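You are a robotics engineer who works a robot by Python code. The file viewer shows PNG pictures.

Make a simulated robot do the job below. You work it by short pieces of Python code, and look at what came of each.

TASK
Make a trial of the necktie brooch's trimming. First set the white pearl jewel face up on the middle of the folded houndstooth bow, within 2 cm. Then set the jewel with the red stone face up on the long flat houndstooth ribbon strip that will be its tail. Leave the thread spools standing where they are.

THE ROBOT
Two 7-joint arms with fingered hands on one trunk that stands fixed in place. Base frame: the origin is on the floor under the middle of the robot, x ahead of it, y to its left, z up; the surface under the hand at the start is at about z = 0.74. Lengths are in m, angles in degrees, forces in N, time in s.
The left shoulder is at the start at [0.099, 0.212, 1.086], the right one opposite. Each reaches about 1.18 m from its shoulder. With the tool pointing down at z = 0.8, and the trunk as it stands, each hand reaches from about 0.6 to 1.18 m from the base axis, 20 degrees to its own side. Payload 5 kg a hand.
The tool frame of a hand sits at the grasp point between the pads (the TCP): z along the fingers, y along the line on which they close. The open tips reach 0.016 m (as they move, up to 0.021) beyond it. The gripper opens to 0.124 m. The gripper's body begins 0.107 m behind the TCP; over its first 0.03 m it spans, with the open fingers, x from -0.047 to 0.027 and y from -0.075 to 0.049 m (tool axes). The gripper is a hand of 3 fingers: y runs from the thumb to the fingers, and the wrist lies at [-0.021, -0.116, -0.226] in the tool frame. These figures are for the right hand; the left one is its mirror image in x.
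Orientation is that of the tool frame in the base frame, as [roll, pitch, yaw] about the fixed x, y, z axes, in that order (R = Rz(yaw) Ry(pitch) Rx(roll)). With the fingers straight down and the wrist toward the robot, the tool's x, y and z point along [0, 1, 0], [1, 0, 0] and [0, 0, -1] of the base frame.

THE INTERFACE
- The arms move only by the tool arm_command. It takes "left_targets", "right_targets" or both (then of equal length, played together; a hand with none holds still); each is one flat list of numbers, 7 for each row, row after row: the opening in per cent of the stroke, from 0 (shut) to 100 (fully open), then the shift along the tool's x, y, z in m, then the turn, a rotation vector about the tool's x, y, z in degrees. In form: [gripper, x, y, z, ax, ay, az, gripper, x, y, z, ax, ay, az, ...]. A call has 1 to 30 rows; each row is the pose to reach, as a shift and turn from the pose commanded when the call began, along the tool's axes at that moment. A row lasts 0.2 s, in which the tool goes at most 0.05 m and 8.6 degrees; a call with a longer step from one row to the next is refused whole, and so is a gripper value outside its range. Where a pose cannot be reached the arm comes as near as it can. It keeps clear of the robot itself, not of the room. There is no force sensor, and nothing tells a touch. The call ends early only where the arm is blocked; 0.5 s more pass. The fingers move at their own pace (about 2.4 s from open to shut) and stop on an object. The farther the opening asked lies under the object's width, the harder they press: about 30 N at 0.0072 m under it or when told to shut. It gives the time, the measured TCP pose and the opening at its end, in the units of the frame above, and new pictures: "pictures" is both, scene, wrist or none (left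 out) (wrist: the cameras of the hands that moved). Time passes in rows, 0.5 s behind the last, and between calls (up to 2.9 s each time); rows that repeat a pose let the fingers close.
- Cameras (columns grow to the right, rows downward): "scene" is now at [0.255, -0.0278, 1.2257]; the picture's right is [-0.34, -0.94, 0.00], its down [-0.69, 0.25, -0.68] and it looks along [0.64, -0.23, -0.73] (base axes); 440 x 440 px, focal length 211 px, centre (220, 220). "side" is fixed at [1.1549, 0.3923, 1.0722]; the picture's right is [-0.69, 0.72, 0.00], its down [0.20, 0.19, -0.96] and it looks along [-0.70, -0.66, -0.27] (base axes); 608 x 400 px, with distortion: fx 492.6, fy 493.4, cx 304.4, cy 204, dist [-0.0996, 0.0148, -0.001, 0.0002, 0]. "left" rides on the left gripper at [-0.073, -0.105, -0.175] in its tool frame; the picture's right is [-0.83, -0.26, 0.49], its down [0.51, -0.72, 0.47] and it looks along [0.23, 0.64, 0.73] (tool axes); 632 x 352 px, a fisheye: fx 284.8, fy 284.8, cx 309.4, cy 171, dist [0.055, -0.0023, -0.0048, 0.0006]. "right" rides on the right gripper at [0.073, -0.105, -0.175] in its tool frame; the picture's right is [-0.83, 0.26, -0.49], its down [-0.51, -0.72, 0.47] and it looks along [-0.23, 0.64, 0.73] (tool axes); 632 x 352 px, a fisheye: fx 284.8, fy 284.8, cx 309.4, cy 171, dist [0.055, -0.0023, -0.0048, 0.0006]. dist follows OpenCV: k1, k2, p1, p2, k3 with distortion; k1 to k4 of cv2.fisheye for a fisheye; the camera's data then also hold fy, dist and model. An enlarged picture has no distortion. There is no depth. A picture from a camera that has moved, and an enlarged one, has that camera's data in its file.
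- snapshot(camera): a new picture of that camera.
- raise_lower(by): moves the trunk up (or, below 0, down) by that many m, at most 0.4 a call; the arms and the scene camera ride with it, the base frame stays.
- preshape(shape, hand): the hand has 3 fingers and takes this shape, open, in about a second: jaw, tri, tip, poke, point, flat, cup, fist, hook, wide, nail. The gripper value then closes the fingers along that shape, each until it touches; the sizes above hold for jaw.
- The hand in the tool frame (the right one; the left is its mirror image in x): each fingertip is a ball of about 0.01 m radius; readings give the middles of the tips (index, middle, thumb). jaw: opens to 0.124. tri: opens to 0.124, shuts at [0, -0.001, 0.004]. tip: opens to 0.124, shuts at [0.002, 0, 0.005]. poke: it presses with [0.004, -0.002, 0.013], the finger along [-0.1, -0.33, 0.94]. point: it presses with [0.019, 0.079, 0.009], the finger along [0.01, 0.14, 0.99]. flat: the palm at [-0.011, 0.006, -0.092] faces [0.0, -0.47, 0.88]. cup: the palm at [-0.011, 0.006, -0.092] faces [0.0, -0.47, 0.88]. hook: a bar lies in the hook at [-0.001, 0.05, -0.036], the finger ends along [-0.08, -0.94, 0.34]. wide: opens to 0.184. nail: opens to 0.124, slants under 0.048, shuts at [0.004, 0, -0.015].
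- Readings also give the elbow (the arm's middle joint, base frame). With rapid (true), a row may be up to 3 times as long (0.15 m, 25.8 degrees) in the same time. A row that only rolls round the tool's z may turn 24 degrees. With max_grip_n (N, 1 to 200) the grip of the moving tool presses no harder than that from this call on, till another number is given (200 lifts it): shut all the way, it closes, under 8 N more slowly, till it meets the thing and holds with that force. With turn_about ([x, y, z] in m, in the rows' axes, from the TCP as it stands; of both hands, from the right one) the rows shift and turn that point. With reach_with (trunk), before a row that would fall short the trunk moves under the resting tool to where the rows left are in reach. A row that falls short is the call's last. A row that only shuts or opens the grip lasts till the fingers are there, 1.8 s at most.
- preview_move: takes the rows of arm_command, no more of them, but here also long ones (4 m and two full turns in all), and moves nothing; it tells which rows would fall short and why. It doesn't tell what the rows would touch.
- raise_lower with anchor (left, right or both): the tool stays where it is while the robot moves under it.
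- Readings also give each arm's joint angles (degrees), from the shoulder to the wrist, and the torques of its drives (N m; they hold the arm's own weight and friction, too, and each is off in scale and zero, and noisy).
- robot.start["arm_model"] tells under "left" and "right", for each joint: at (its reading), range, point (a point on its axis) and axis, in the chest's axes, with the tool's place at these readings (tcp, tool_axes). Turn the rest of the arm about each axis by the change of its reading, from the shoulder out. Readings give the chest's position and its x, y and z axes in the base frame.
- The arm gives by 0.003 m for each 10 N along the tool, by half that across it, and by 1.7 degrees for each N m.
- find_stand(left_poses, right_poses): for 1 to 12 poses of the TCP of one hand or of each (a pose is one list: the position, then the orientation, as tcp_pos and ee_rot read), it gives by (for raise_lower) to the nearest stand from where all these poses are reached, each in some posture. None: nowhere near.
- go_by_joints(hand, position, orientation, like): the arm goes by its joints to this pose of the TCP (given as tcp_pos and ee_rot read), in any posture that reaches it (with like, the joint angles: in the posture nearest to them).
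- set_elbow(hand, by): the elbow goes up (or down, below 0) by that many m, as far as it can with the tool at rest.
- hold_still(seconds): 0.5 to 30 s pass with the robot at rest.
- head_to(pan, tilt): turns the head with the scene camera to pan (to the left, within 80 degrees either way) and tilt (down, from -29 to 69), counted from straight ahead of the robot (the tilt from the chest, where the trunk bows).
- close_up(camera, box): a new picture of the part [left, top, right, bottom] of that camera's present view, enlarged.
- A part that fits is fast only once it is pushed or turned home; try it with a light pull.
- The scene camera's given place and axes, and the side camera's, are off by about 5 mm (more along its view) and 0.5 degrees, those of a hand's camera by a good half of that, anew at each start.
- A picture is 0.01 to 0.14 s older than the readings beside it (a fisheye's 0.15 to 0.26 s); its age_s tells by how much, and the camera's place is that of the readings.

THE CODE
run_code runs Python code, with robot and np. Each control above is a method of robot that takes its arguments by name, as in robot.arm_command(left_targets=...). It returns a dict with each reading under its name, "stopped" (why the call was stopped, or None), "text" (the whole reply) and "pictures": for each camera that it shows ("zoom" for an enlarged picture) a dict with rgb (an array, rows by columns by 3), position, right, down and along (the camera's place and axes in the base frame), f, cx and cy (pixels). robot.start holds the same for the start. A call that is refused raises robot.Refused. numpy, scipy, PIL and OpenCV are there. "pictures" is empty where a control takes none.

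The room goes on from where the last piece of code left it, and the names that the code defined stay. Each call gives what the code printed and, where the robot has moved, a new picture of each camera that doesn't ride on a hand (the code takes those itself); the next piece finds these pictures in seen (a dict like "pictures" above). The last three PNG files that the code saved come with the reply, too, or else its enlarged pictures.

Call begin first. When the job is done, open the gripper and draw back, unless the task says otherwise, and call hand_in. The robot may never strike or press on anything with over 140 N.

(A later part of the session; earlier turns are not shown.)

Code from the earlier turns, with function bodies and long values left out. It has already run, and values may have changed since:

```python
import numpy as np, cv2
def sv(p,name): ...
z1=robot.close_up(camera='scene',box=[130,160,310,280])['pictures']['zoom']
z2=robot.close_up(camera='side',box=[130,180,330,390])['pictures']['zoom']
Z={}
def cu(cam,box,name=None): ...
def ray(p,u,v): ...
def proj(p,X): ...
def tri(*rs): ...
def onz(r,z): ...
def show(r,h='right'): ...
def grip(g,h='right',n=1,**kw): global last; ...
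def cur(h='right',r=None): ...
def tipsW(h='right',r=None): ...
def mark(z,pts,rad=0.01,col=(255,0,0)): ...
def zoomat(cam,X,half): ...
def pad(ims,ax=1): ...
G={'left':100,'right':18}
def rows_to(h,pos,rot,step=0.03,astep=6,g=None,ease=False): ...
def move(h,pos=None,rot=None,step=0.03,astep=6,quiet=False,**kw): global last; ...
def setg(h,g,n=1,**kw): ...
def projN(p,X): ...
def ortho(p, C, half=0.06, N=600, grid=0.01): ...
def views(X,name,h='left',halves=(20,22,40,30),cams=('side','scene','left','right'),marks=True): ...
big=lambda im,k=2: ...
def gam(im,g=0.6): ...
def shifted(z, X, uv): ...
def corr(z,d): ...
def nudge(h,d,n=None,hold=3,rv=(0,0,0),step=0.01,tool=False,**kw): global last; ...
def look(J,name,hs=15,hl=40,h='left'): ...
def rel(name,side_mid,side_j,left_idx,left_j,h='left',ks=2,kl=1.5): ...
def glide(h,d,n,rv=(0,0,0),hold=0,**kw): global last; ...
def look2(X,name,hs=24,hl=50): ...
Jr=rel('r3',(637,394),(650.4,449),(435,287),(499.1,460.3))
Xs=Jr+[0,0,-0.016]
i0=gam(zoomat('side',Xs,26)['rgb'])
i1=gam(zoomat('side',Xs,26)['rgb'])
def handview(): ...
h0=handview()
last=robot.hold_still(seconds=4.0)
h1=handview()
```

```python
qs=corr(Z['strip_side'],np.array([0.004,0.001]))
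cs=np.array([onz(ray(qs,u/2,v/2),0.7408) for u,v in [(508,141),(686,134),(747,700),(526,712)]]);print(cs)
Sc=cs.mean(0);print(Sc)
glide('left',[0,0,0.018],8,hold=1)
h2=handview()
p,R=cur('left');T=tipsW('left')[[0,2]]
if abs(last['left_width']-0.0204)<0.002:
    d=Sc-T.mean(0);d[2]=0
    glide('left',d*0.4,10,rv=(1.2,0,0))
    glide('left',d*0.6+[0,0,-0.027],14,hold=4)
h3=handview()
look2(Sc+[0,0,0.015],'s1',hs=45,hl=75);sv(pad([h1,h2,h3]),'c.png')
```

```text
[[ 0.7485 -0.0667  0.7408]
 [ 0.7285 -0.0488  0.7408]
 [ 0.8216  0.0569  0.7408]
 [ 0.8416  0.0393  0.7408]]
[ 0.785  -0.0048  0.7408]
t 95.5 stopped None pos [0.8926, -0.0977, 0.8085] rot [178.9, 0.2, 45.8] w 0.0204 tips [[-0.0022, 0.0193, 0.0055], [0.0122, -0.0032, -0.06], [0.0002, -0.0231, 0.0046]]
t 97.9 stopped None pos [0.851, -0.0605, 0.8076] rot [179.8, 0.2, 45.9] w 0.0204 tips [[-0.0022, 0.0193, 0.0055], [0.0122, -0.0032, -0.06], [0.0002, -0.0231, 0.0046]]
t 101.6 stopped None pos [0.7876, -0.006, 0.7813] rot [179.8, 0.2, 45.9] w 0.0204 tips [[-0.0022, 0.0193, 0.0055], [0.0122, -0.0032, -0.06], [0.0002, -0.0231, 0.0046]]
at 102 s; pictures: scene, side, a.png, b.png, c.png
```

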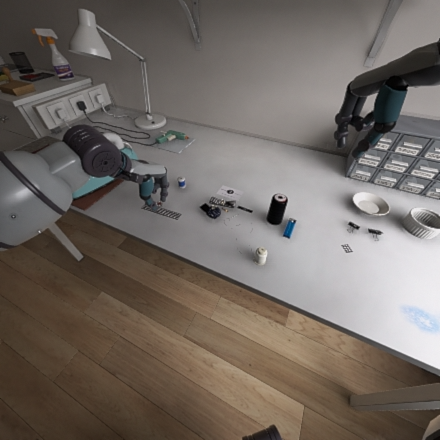

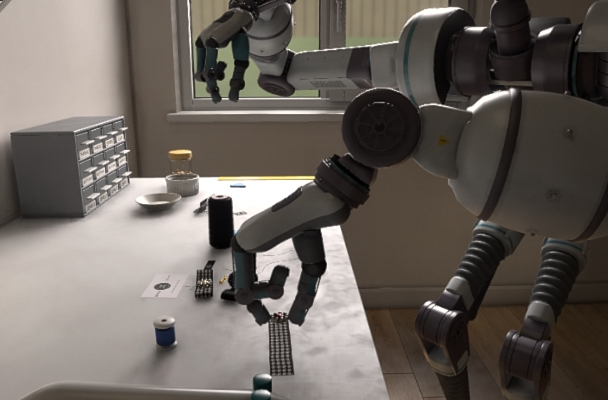

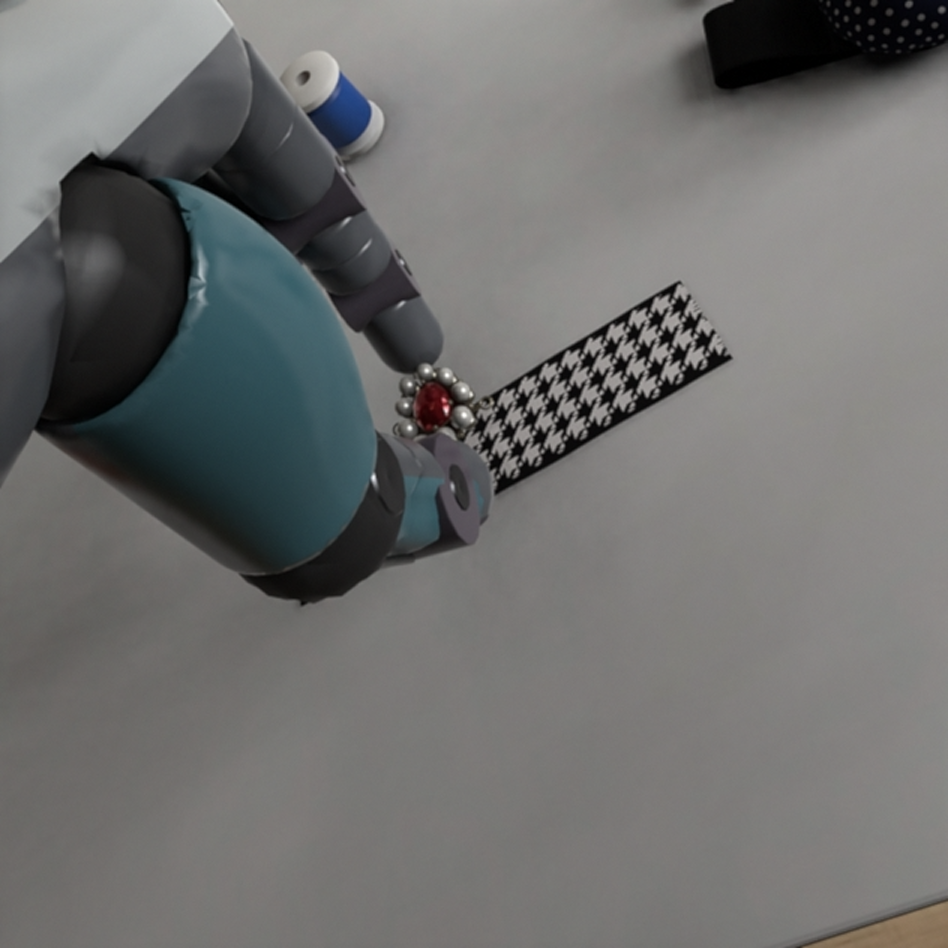

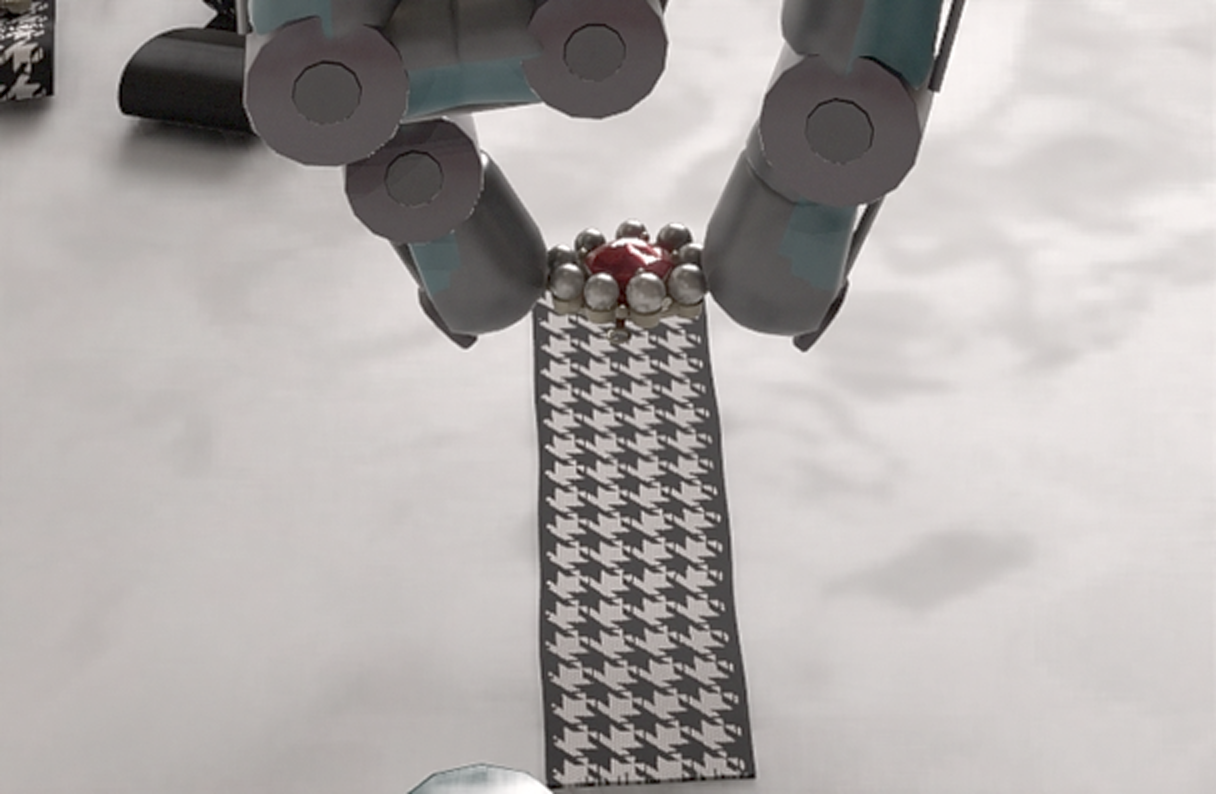

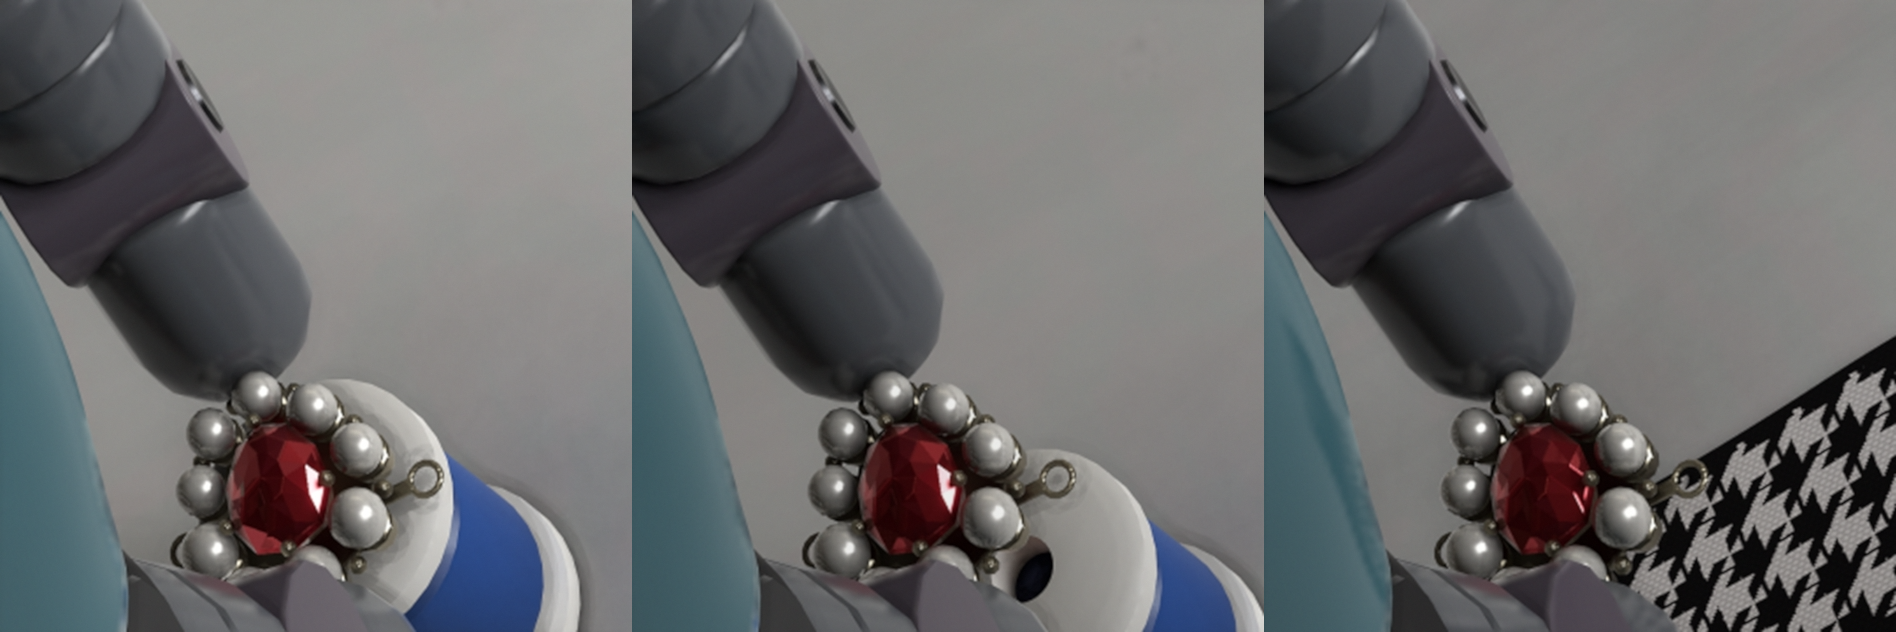

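```python
p,R=cur('left');T=tipsW('left')[[0,2]]
qs,d_=shifted(Z['s1_side'],T.mean(0),np.array((626,268))/2);print(d_);ql=Z['s1_left']
qs0=corr(Z['strip_side'],d_)
c1,e1=tri(ray(ql,679/1.5,281/1.5),ray(qs0,508/2,141/2));c2,e2=tri(ray(ql,733/1.5,358/1.5),ray(qs0,686/2,134/2))
c3,e3=tri(ray(ql,302/1.5,605/1.5),ray(qs0,747/2,700/2))
Jx,e=tri(ray(ql,433/1.5,404/1.5),ray(qs,629/2,264/2));print(c1,e1,c2,e2,c3,e3,Jx,e)
zt=np.mean([c1[2],c2[2]])
cs=np.array([onz(ray(qs0,u/2,v/2),zt) for u,v in [(508,141),(686,134),(747,700),(526,712)]])
Sc=cs.mean(0);print(Sc,'offset',Sc-Jx,R.inv().apply(Sc-Jx))
# nail heights
for uv,yy in [((465,349),0.022),((803,351),-0.025)]:
    Xn=Jx+R.apply([0,yy,0]);o,dd=ray(qs,uv[0]/2,uv[1]/2);s=((Xn-o)[:2]@dd[:2])/(dd[:2]@dd[:2]);print('nail',(o+s*dd)[2]-zt)
```

```text
[0.0048 0.0015]
[ 0.7493 -0.0669  0.7416] [0.0003, 0.0003] [ 0.7291 -0.0496  0.7413] [0.0004, 0.0004] [0.8208 0.0544 0.7398] [0.0008, 0.0008] [ 0.7835 -0.0077  0.7755] [0.0005, 0.0005]
[ 0.7857 -0.0048  0.7415] offset [ 0.0022  0.0029 -0.0341] [ 0.0037 -0.0005  0.034 ]
nail 0.020774011911499524
nail 0.019268089892998552
at 102 s; pictures: none, as the robot has not moved
```

```python
glide('left',[0.002,0.0027,-0.017],9,hold=4)
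look2(Sc+[0,0,0.008],'s2',hs=28,hl=60)
```

```text
t 104.3 stopped None pos [0.7896, -0.0022, 0.7649] rot [179.8, 0.2, 45.9] w 0.0204 tips [[-0.0022, 0.0193, 0.0055], [0.0122, -0.0032, -0.06], [0.0002, -0.0231, 0.0046]]
at 104 s; pictures: scene, side, a.png, b.png, c.png
```

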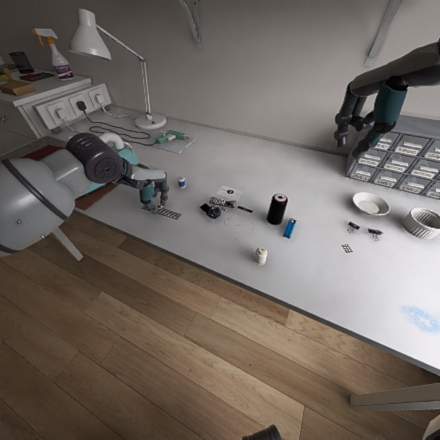

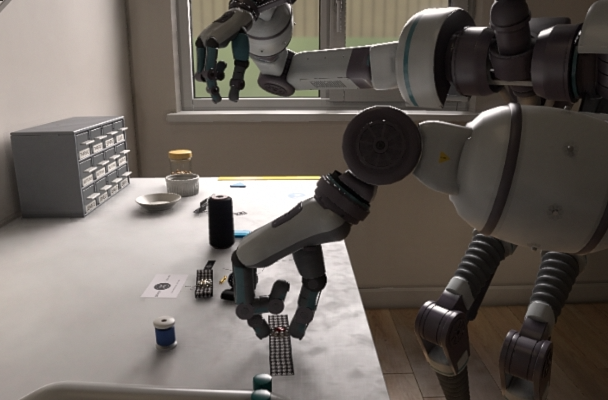

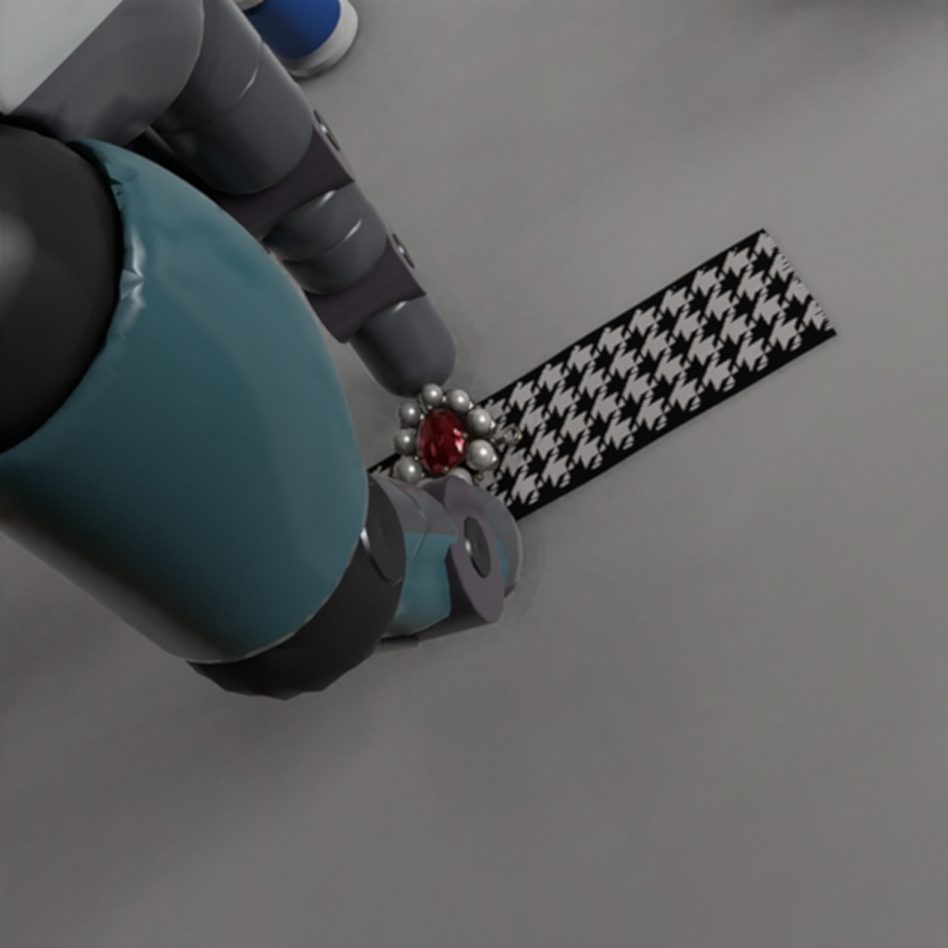

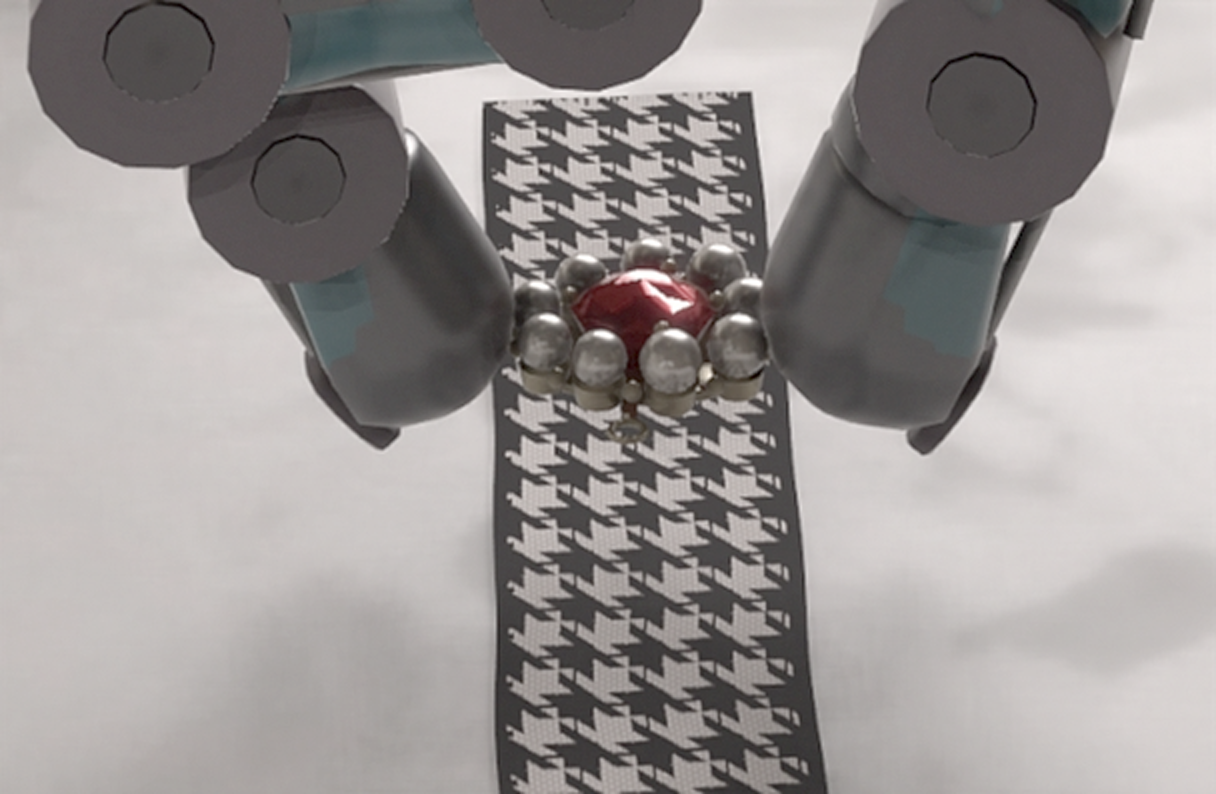

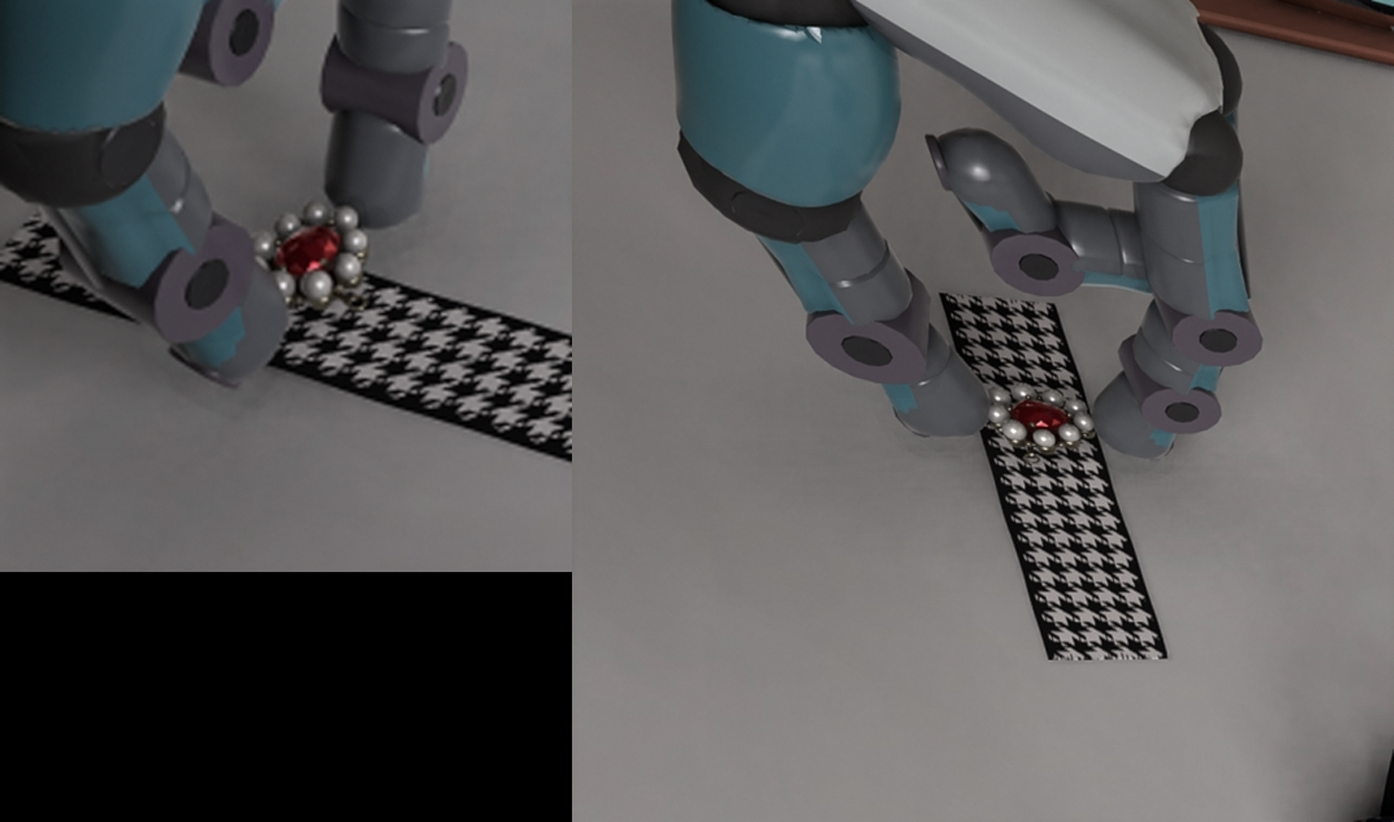

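```python
nudge('left',[0,0,-0.005],step=0.001,hold=4)
look2(Sc+[0,0,0.008],'s3',hs=28,hl=60)
```

```text
t 106.2 stopped None pos [0.789, -0.0022, 0.7583] rot [179.8, 0.2, 45.9] w 0.0204 tips [[-0.0022, 0.0193, 0.0055], [0.0122, -0.0032, -0.06], [0.0002, -0.0231, 0.0046]]
at 106 s; pictures: scene, side, a.png, b.png, c.png
```

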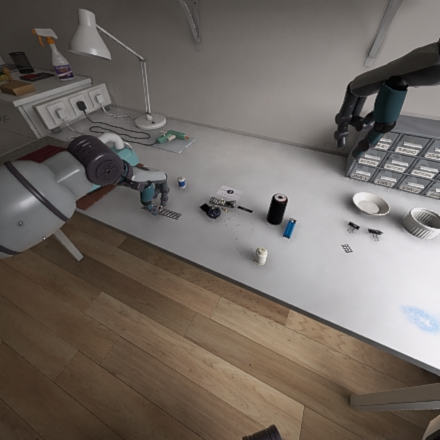

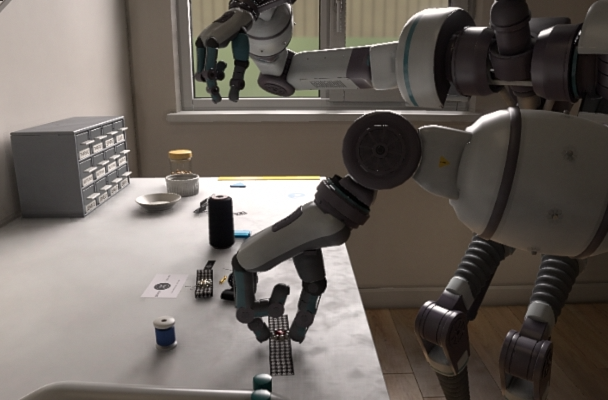

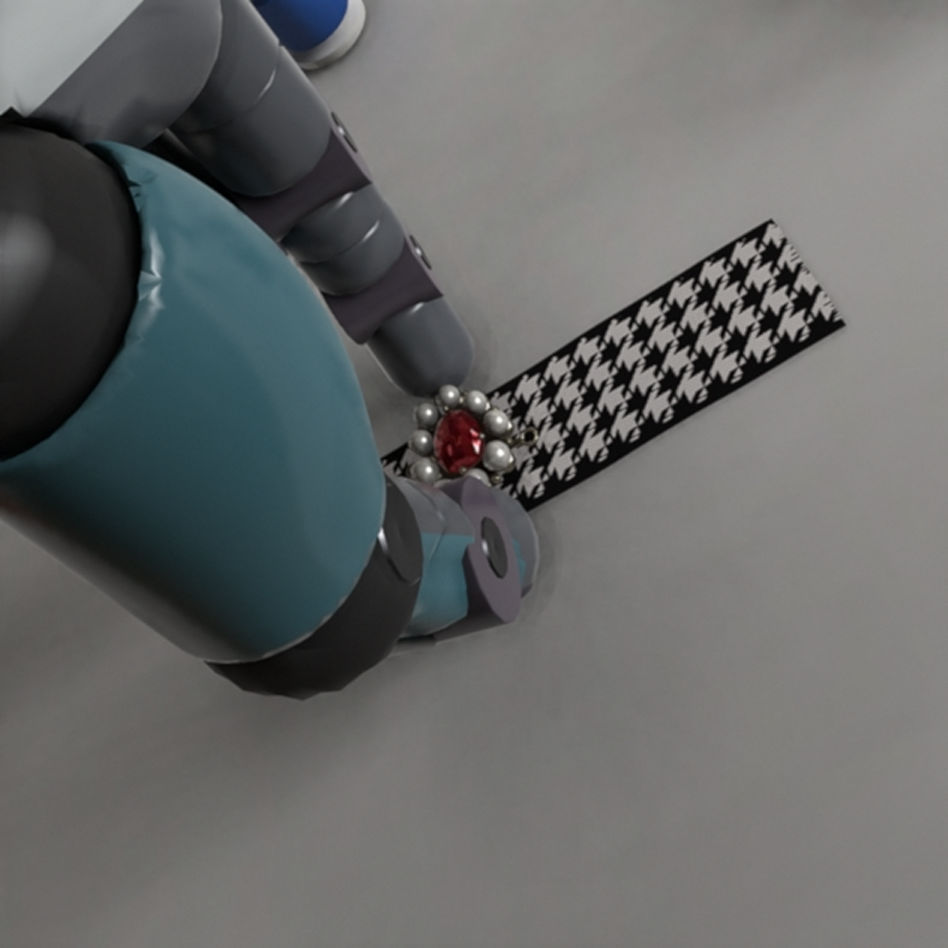

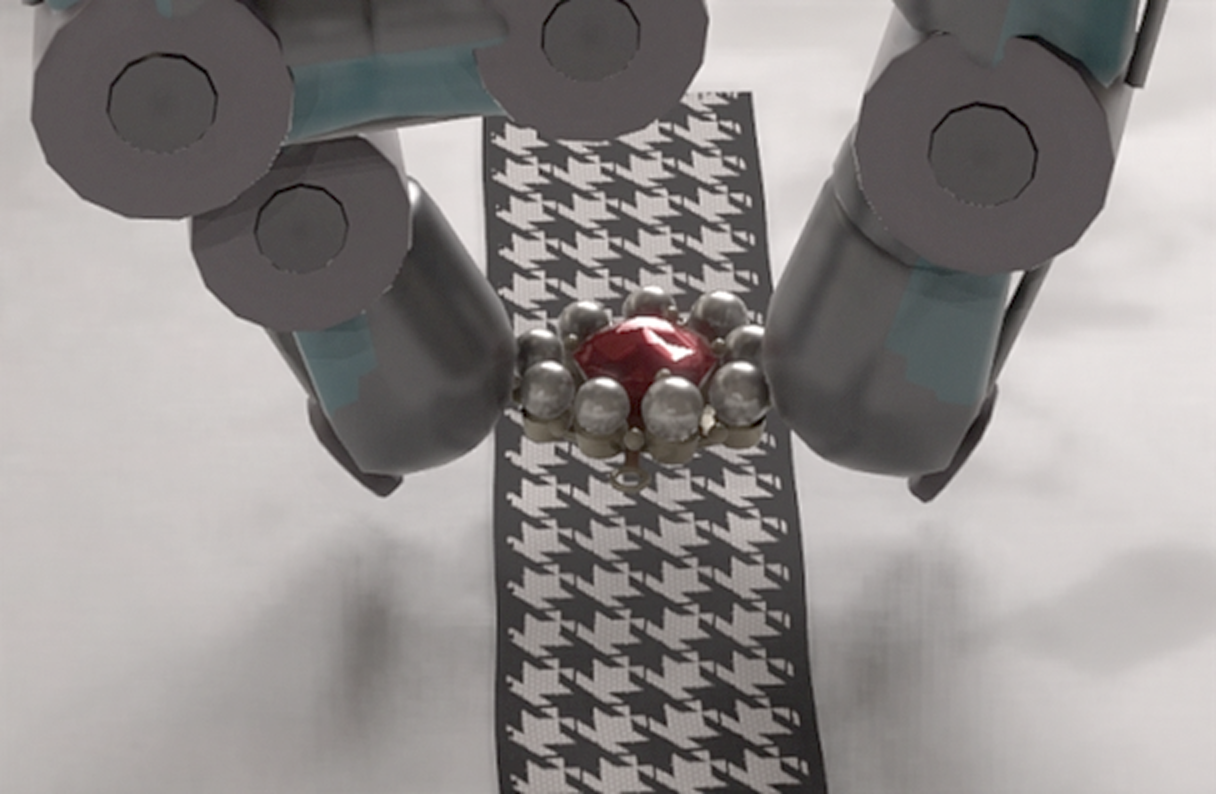

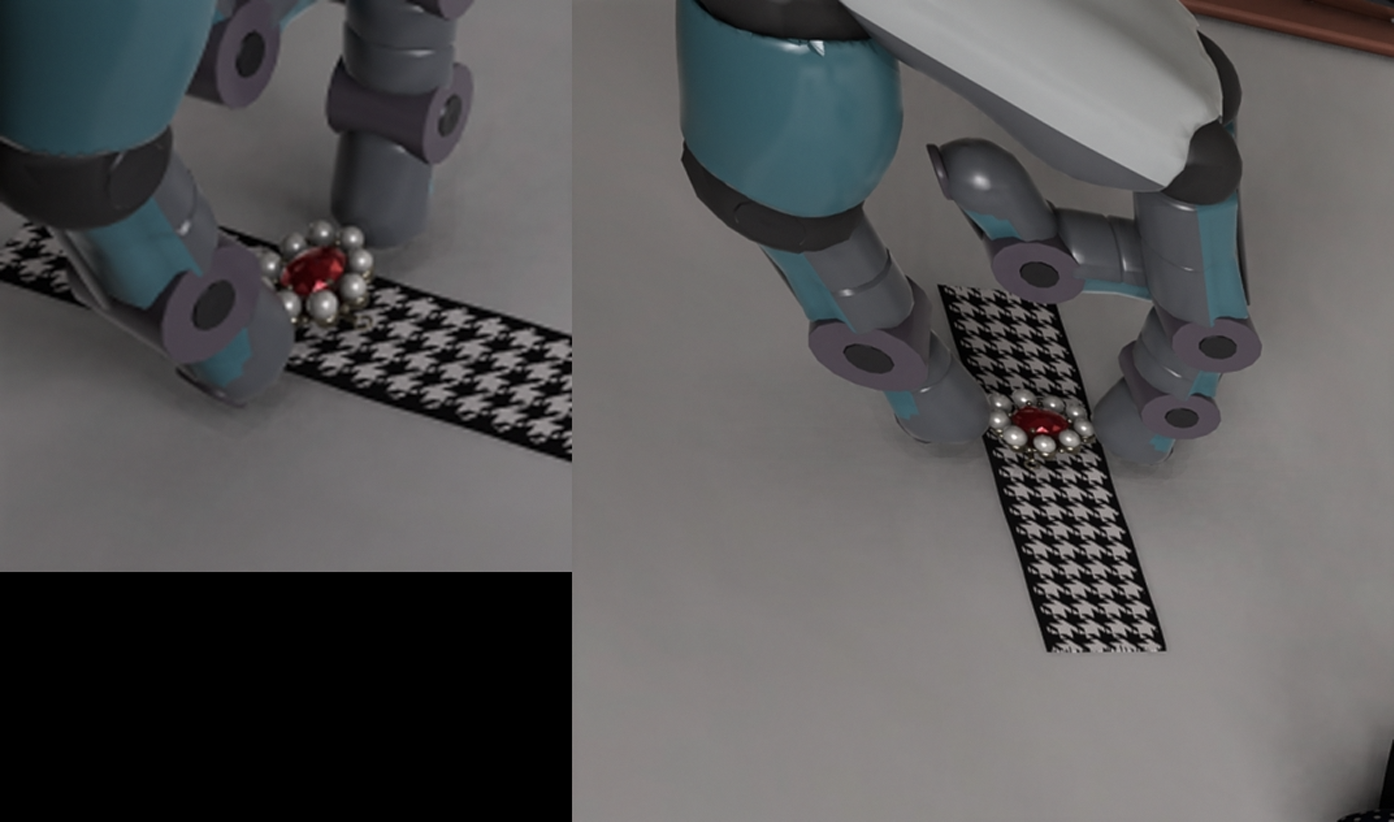

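```python
qs=corr(Z['s3_side'],d_);ql=Z['s3_left']
c2,e2=tri(ray(ql,846/1.5,324/1.5),ray(qs,751/2,92/2));Jx,e=tri(ray(ql,459/1.5,441/1.5),ray(qs,646/2,358/2))
print(c2,e2,Jx,e,'pearl above strip',Jx[2]-c2[2])
gap=Jx[2]-c2[2]+0.0006+0.0004-0.0116;print('nail gap',gap)
dz=float(np.clip(gap-0.0005,0,0.003))
nudge('left',[0,0,-dz],step=0.0007,hold=4)
look2(Sc+[0,0,0.008],'s4',hs=28,hl=60)
```

```text
[ 0.7285 -0.05    0.7407] [0.0003, 0.0003] [ 0.7853 -0.0049  0.7533] [0.0002, 0.0002] pearl above strip 0.012585257498899827
nail gap 0.0019852574988998267
t 107.7 stopped None pos [0.7899, -0.0024, 0.7573] rot [179.8, 0.2, 45.9] w 0.0204 tips [[-0.0022, 0.0193, 0.0055], [0.0122, -0.0032, -0.06], [0.0002, -0.0231, 0.0046]]
at 108 s; pictures: scene, side, a.png, b.png, c.png
```

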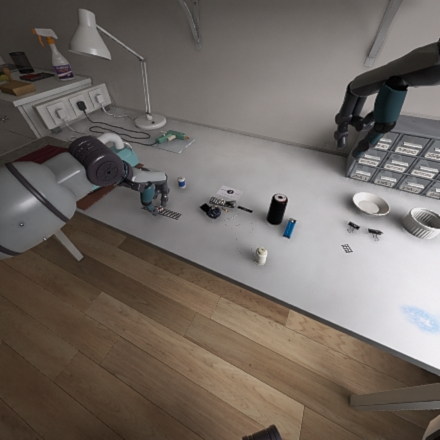

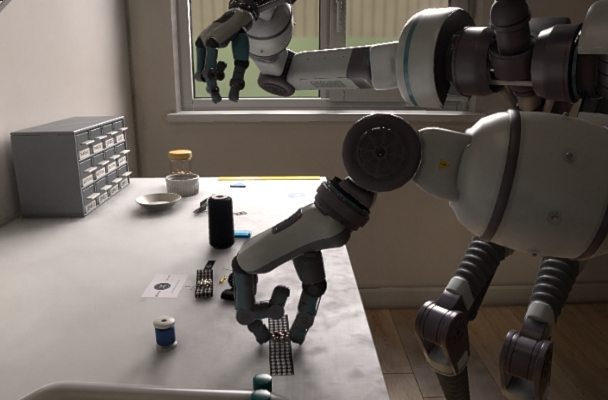

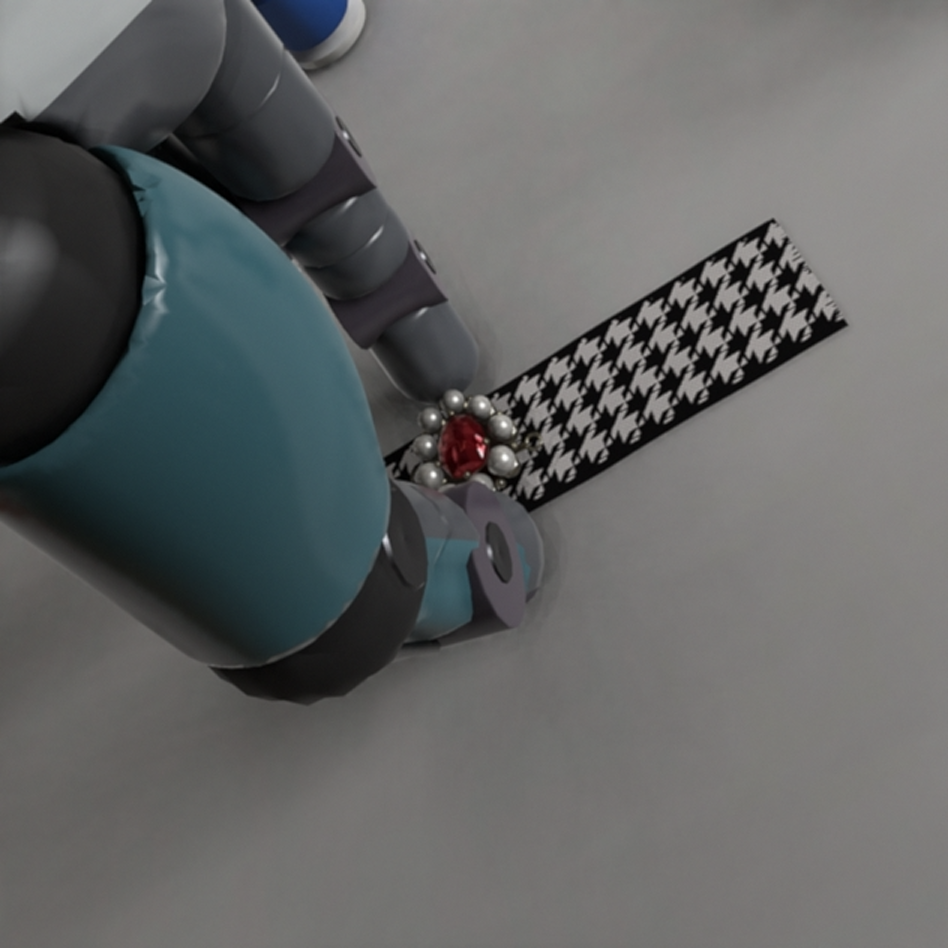

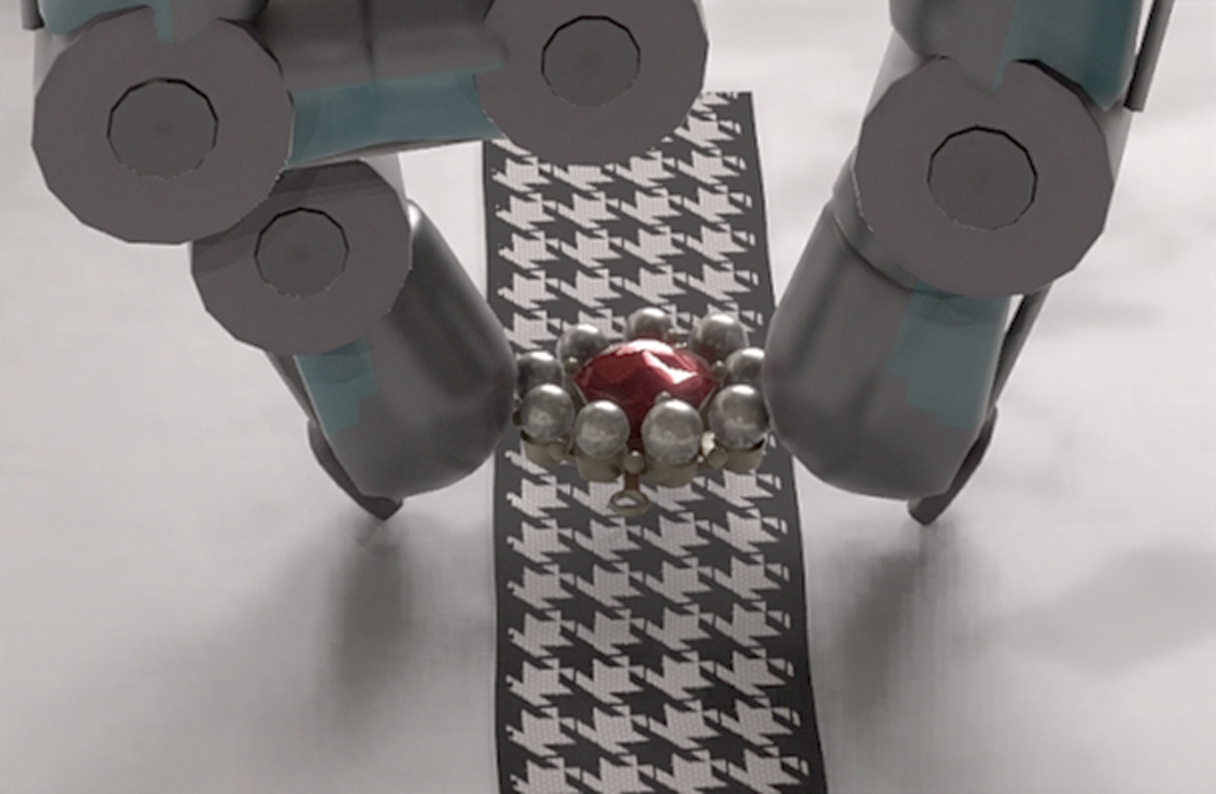

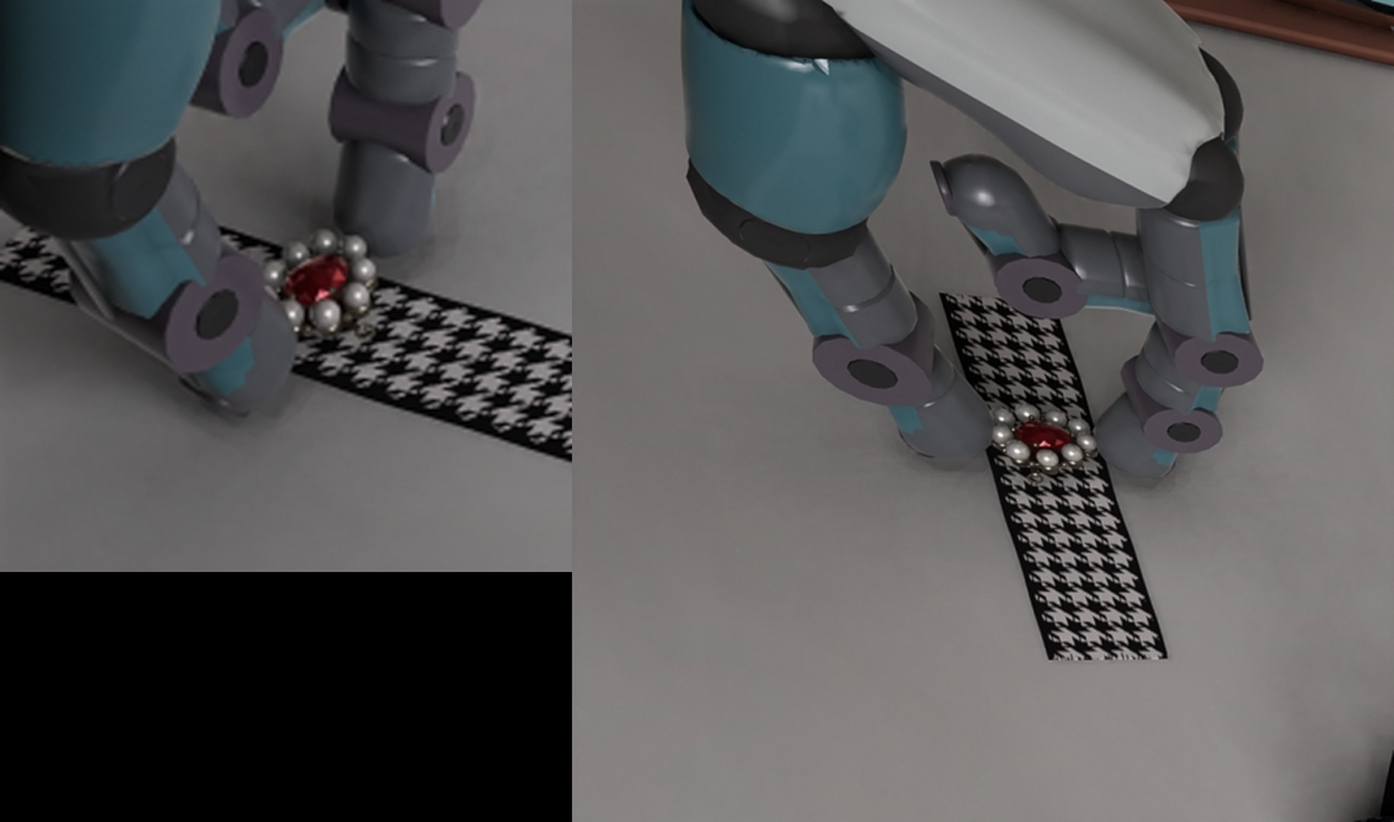

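```python
setg('left',22,n=4)
look2(Sc+[0,0,0.008],'s5',hs=28,hl=60)
```

```text
t 109.5 stopped None pos [0.7899, -0.0024, 0.7573] rot [179.8, 0.2, 45.9] w 0.0254 tips [[-0.0016, 0.0224, 0.0052], [0.0136, -0.0035, -0.057], [-0.0005, -0.0253, 0.0037]]
at 110 s; pictures: scene, side, a.png, b.png, c.png
```

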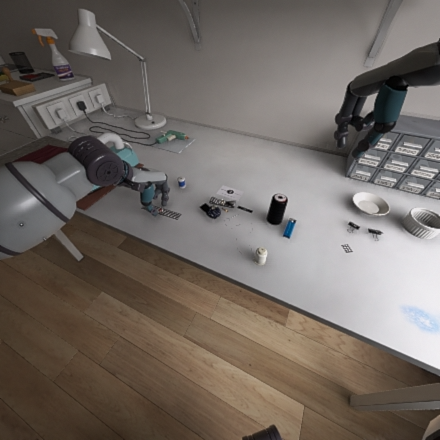

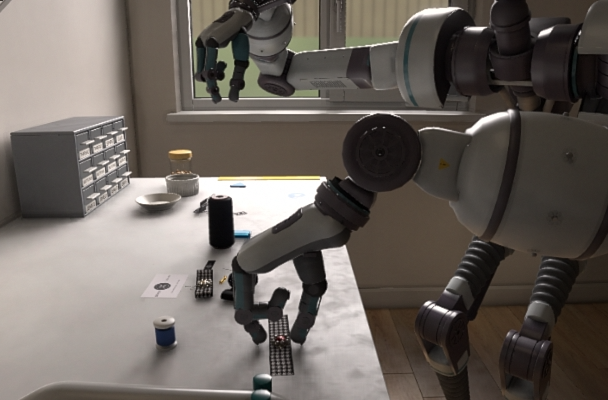

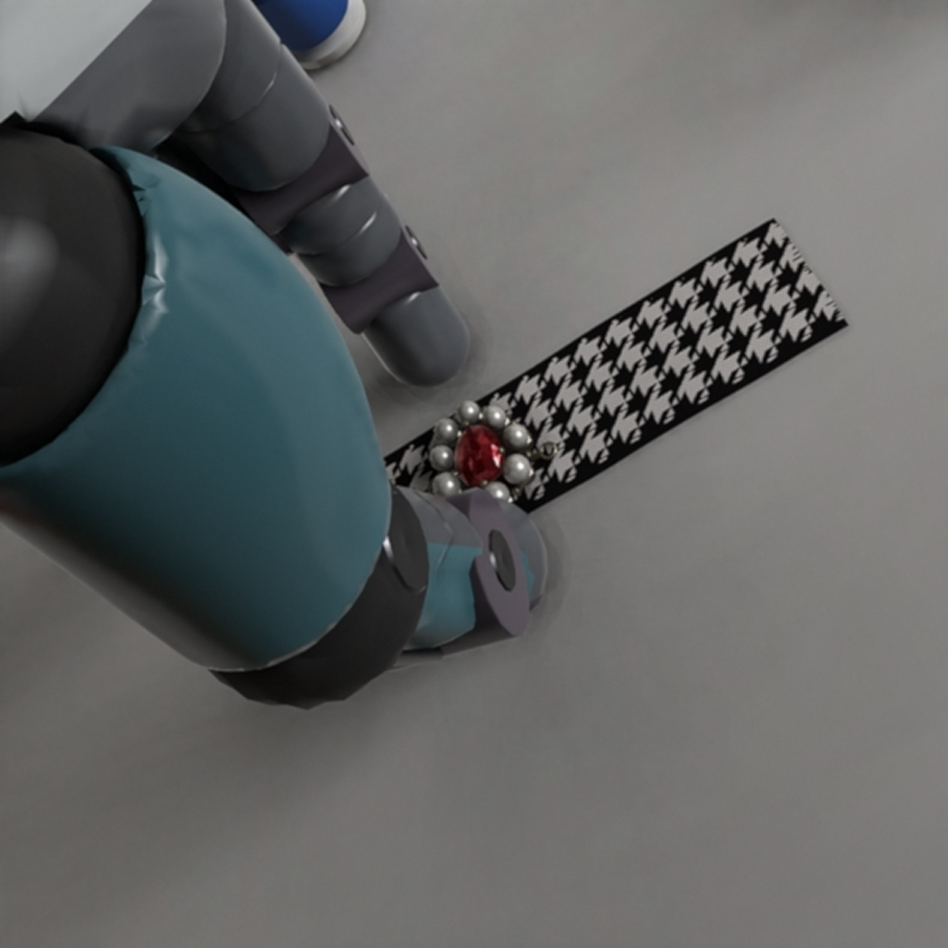

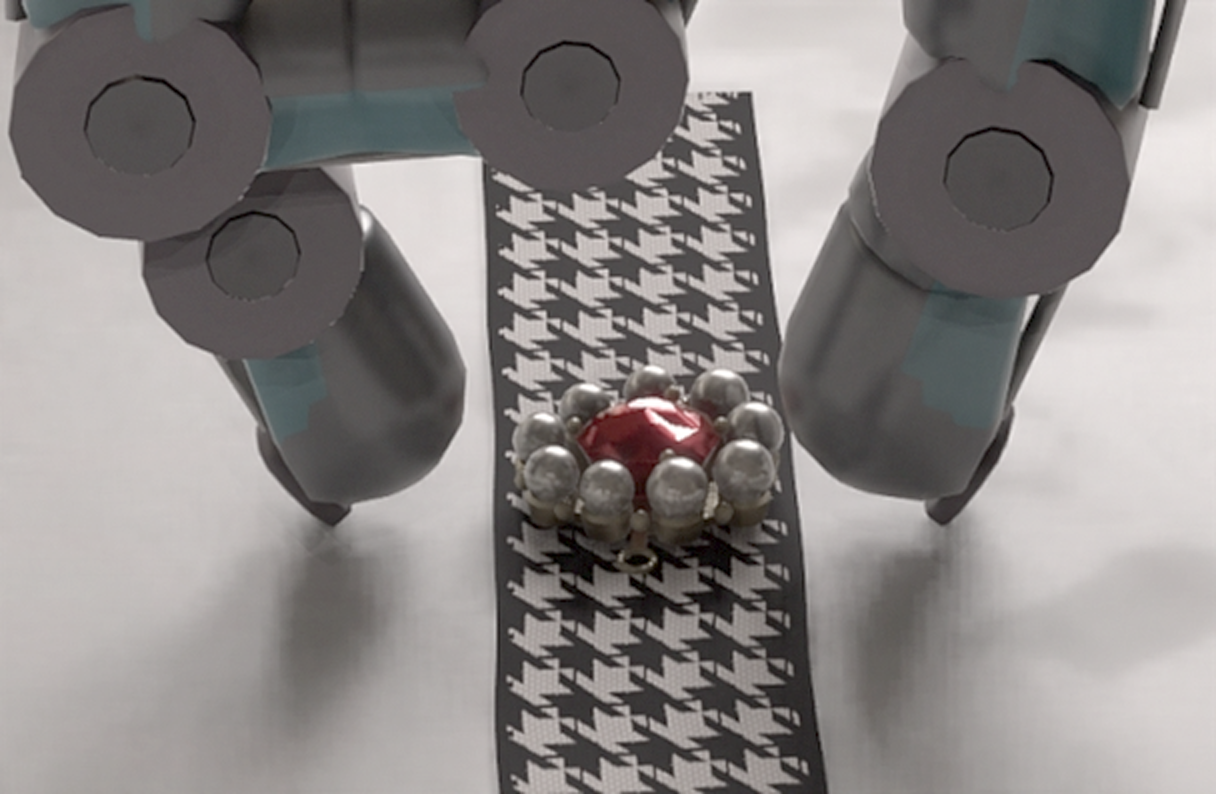

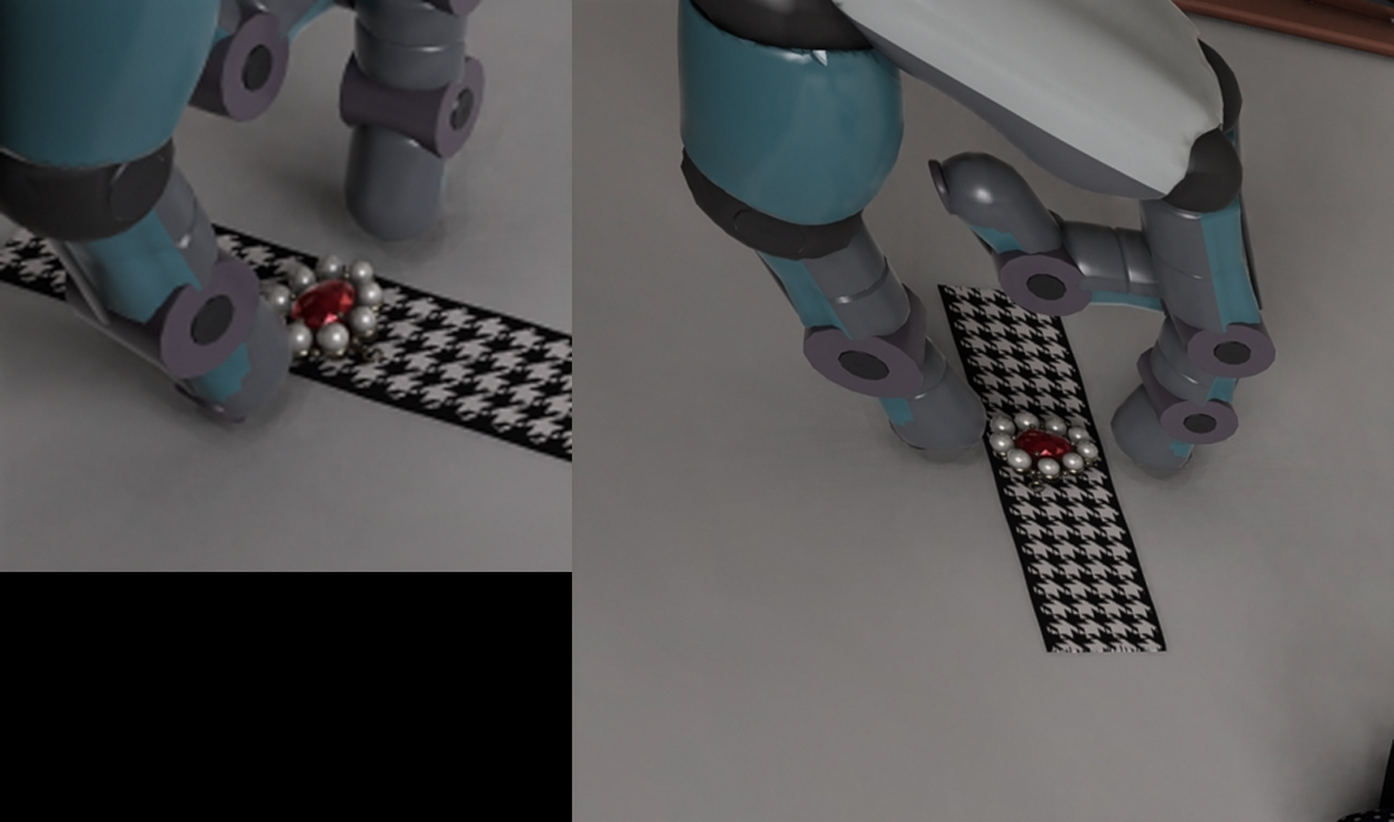

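```python
nudge('left',[0,-0.0008,-0.006],tool=True,step=0.0015,hold=0)
glide('left',[0,0,0.15],14)
setg('left',100,n=2,max_grip_n=200)
G['right']=100;grip(100,'right',2)
move('left',[0.66,0.12,0.985],[180,0,70],step=0.025)
last=robot.hold_still(seconds=3.0);show(last,'left');show(last,'right')
fb=zoomat('right',[0.756,-0.21,0.748],30);fs=zoomat('right',[0.785,-0.005,0.745],30)
sv(pad([ortho(fb,[0.756,-0.211,0.747],0.07,700),ortho(fs,[0.785,-0.005,0.743],0.08,700)]),'a.png')
fin=cu('side',[130,180,330,390]);sv(big(pad([z2['rgb'],fin['rgb']]),1.4),'b.png')
fin2=cu('scene',[130,160,310,280]);sv(big(pad([z1['rgb'],fin2['rgb']]),1.8),'c.png')
```

```text
t 110.9 stopped None pos [0.7893, -0.003, 0.7646] rot [179.8, 0.2, 45.9] w 0.0254 tips [[-0.0016, 0.0224, 0.0052], [0.0136, -0.0035, -0.057], [-0.0005, -0.0253, 0.0037]]
t 114.0 stopped None pos [0.7876, -0.0016, 0.9136] rot [179.8, 0.2, 45.9] w 0.0254 tips [[-0.0016, 0.0224, 0.0052], [0.0136, -0.0035, -0.057], [-0.0005, -0.0253, 0.0037]]
t 119.4 stopped None pos [0.7875, -0.0017, 0.9135] rot [179.8, 0.2, 45.9] w 0.1194 tips [[-0.0004, 0.0695, 0.0044], [0.0136, -0.0035, -0.057], [-0.0003, -0.0716, 0.002]]
t 126.9 stopped None pos [0.661, 0.1203, 0.9852] rot [-180.0, 0.2, 69.9] w 0.1195 tips [[-0.0004, 0.0695, 0.0044], [0.0136, -0.0035, -0.057], [-0.0003, -0.0716, 0.002]]
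t 129.9 stopped None pos [0.6613, 0.12, 0.9851] rot [-179.7, 0.2, 69.8] w 0.1195 tips [[-0.0004, 0.0695, 0.0044], [0.0136, -0.0035, -0.057], [-0.0003, -0.0716, 0.002]]
t 129.9 stopped None pos [0.5485, -0.408, 1.0179] rot [-180.0, 0.0, 90.1] w 0.1166 tips [[0.0003, 0.0707, 0.0027], [-0.0125, -0.0037, -0.0573], [0.0004, -0.0727, 0.0014]]
at 131 s; pictures: scene, side, a.png, b.png, c.png
```

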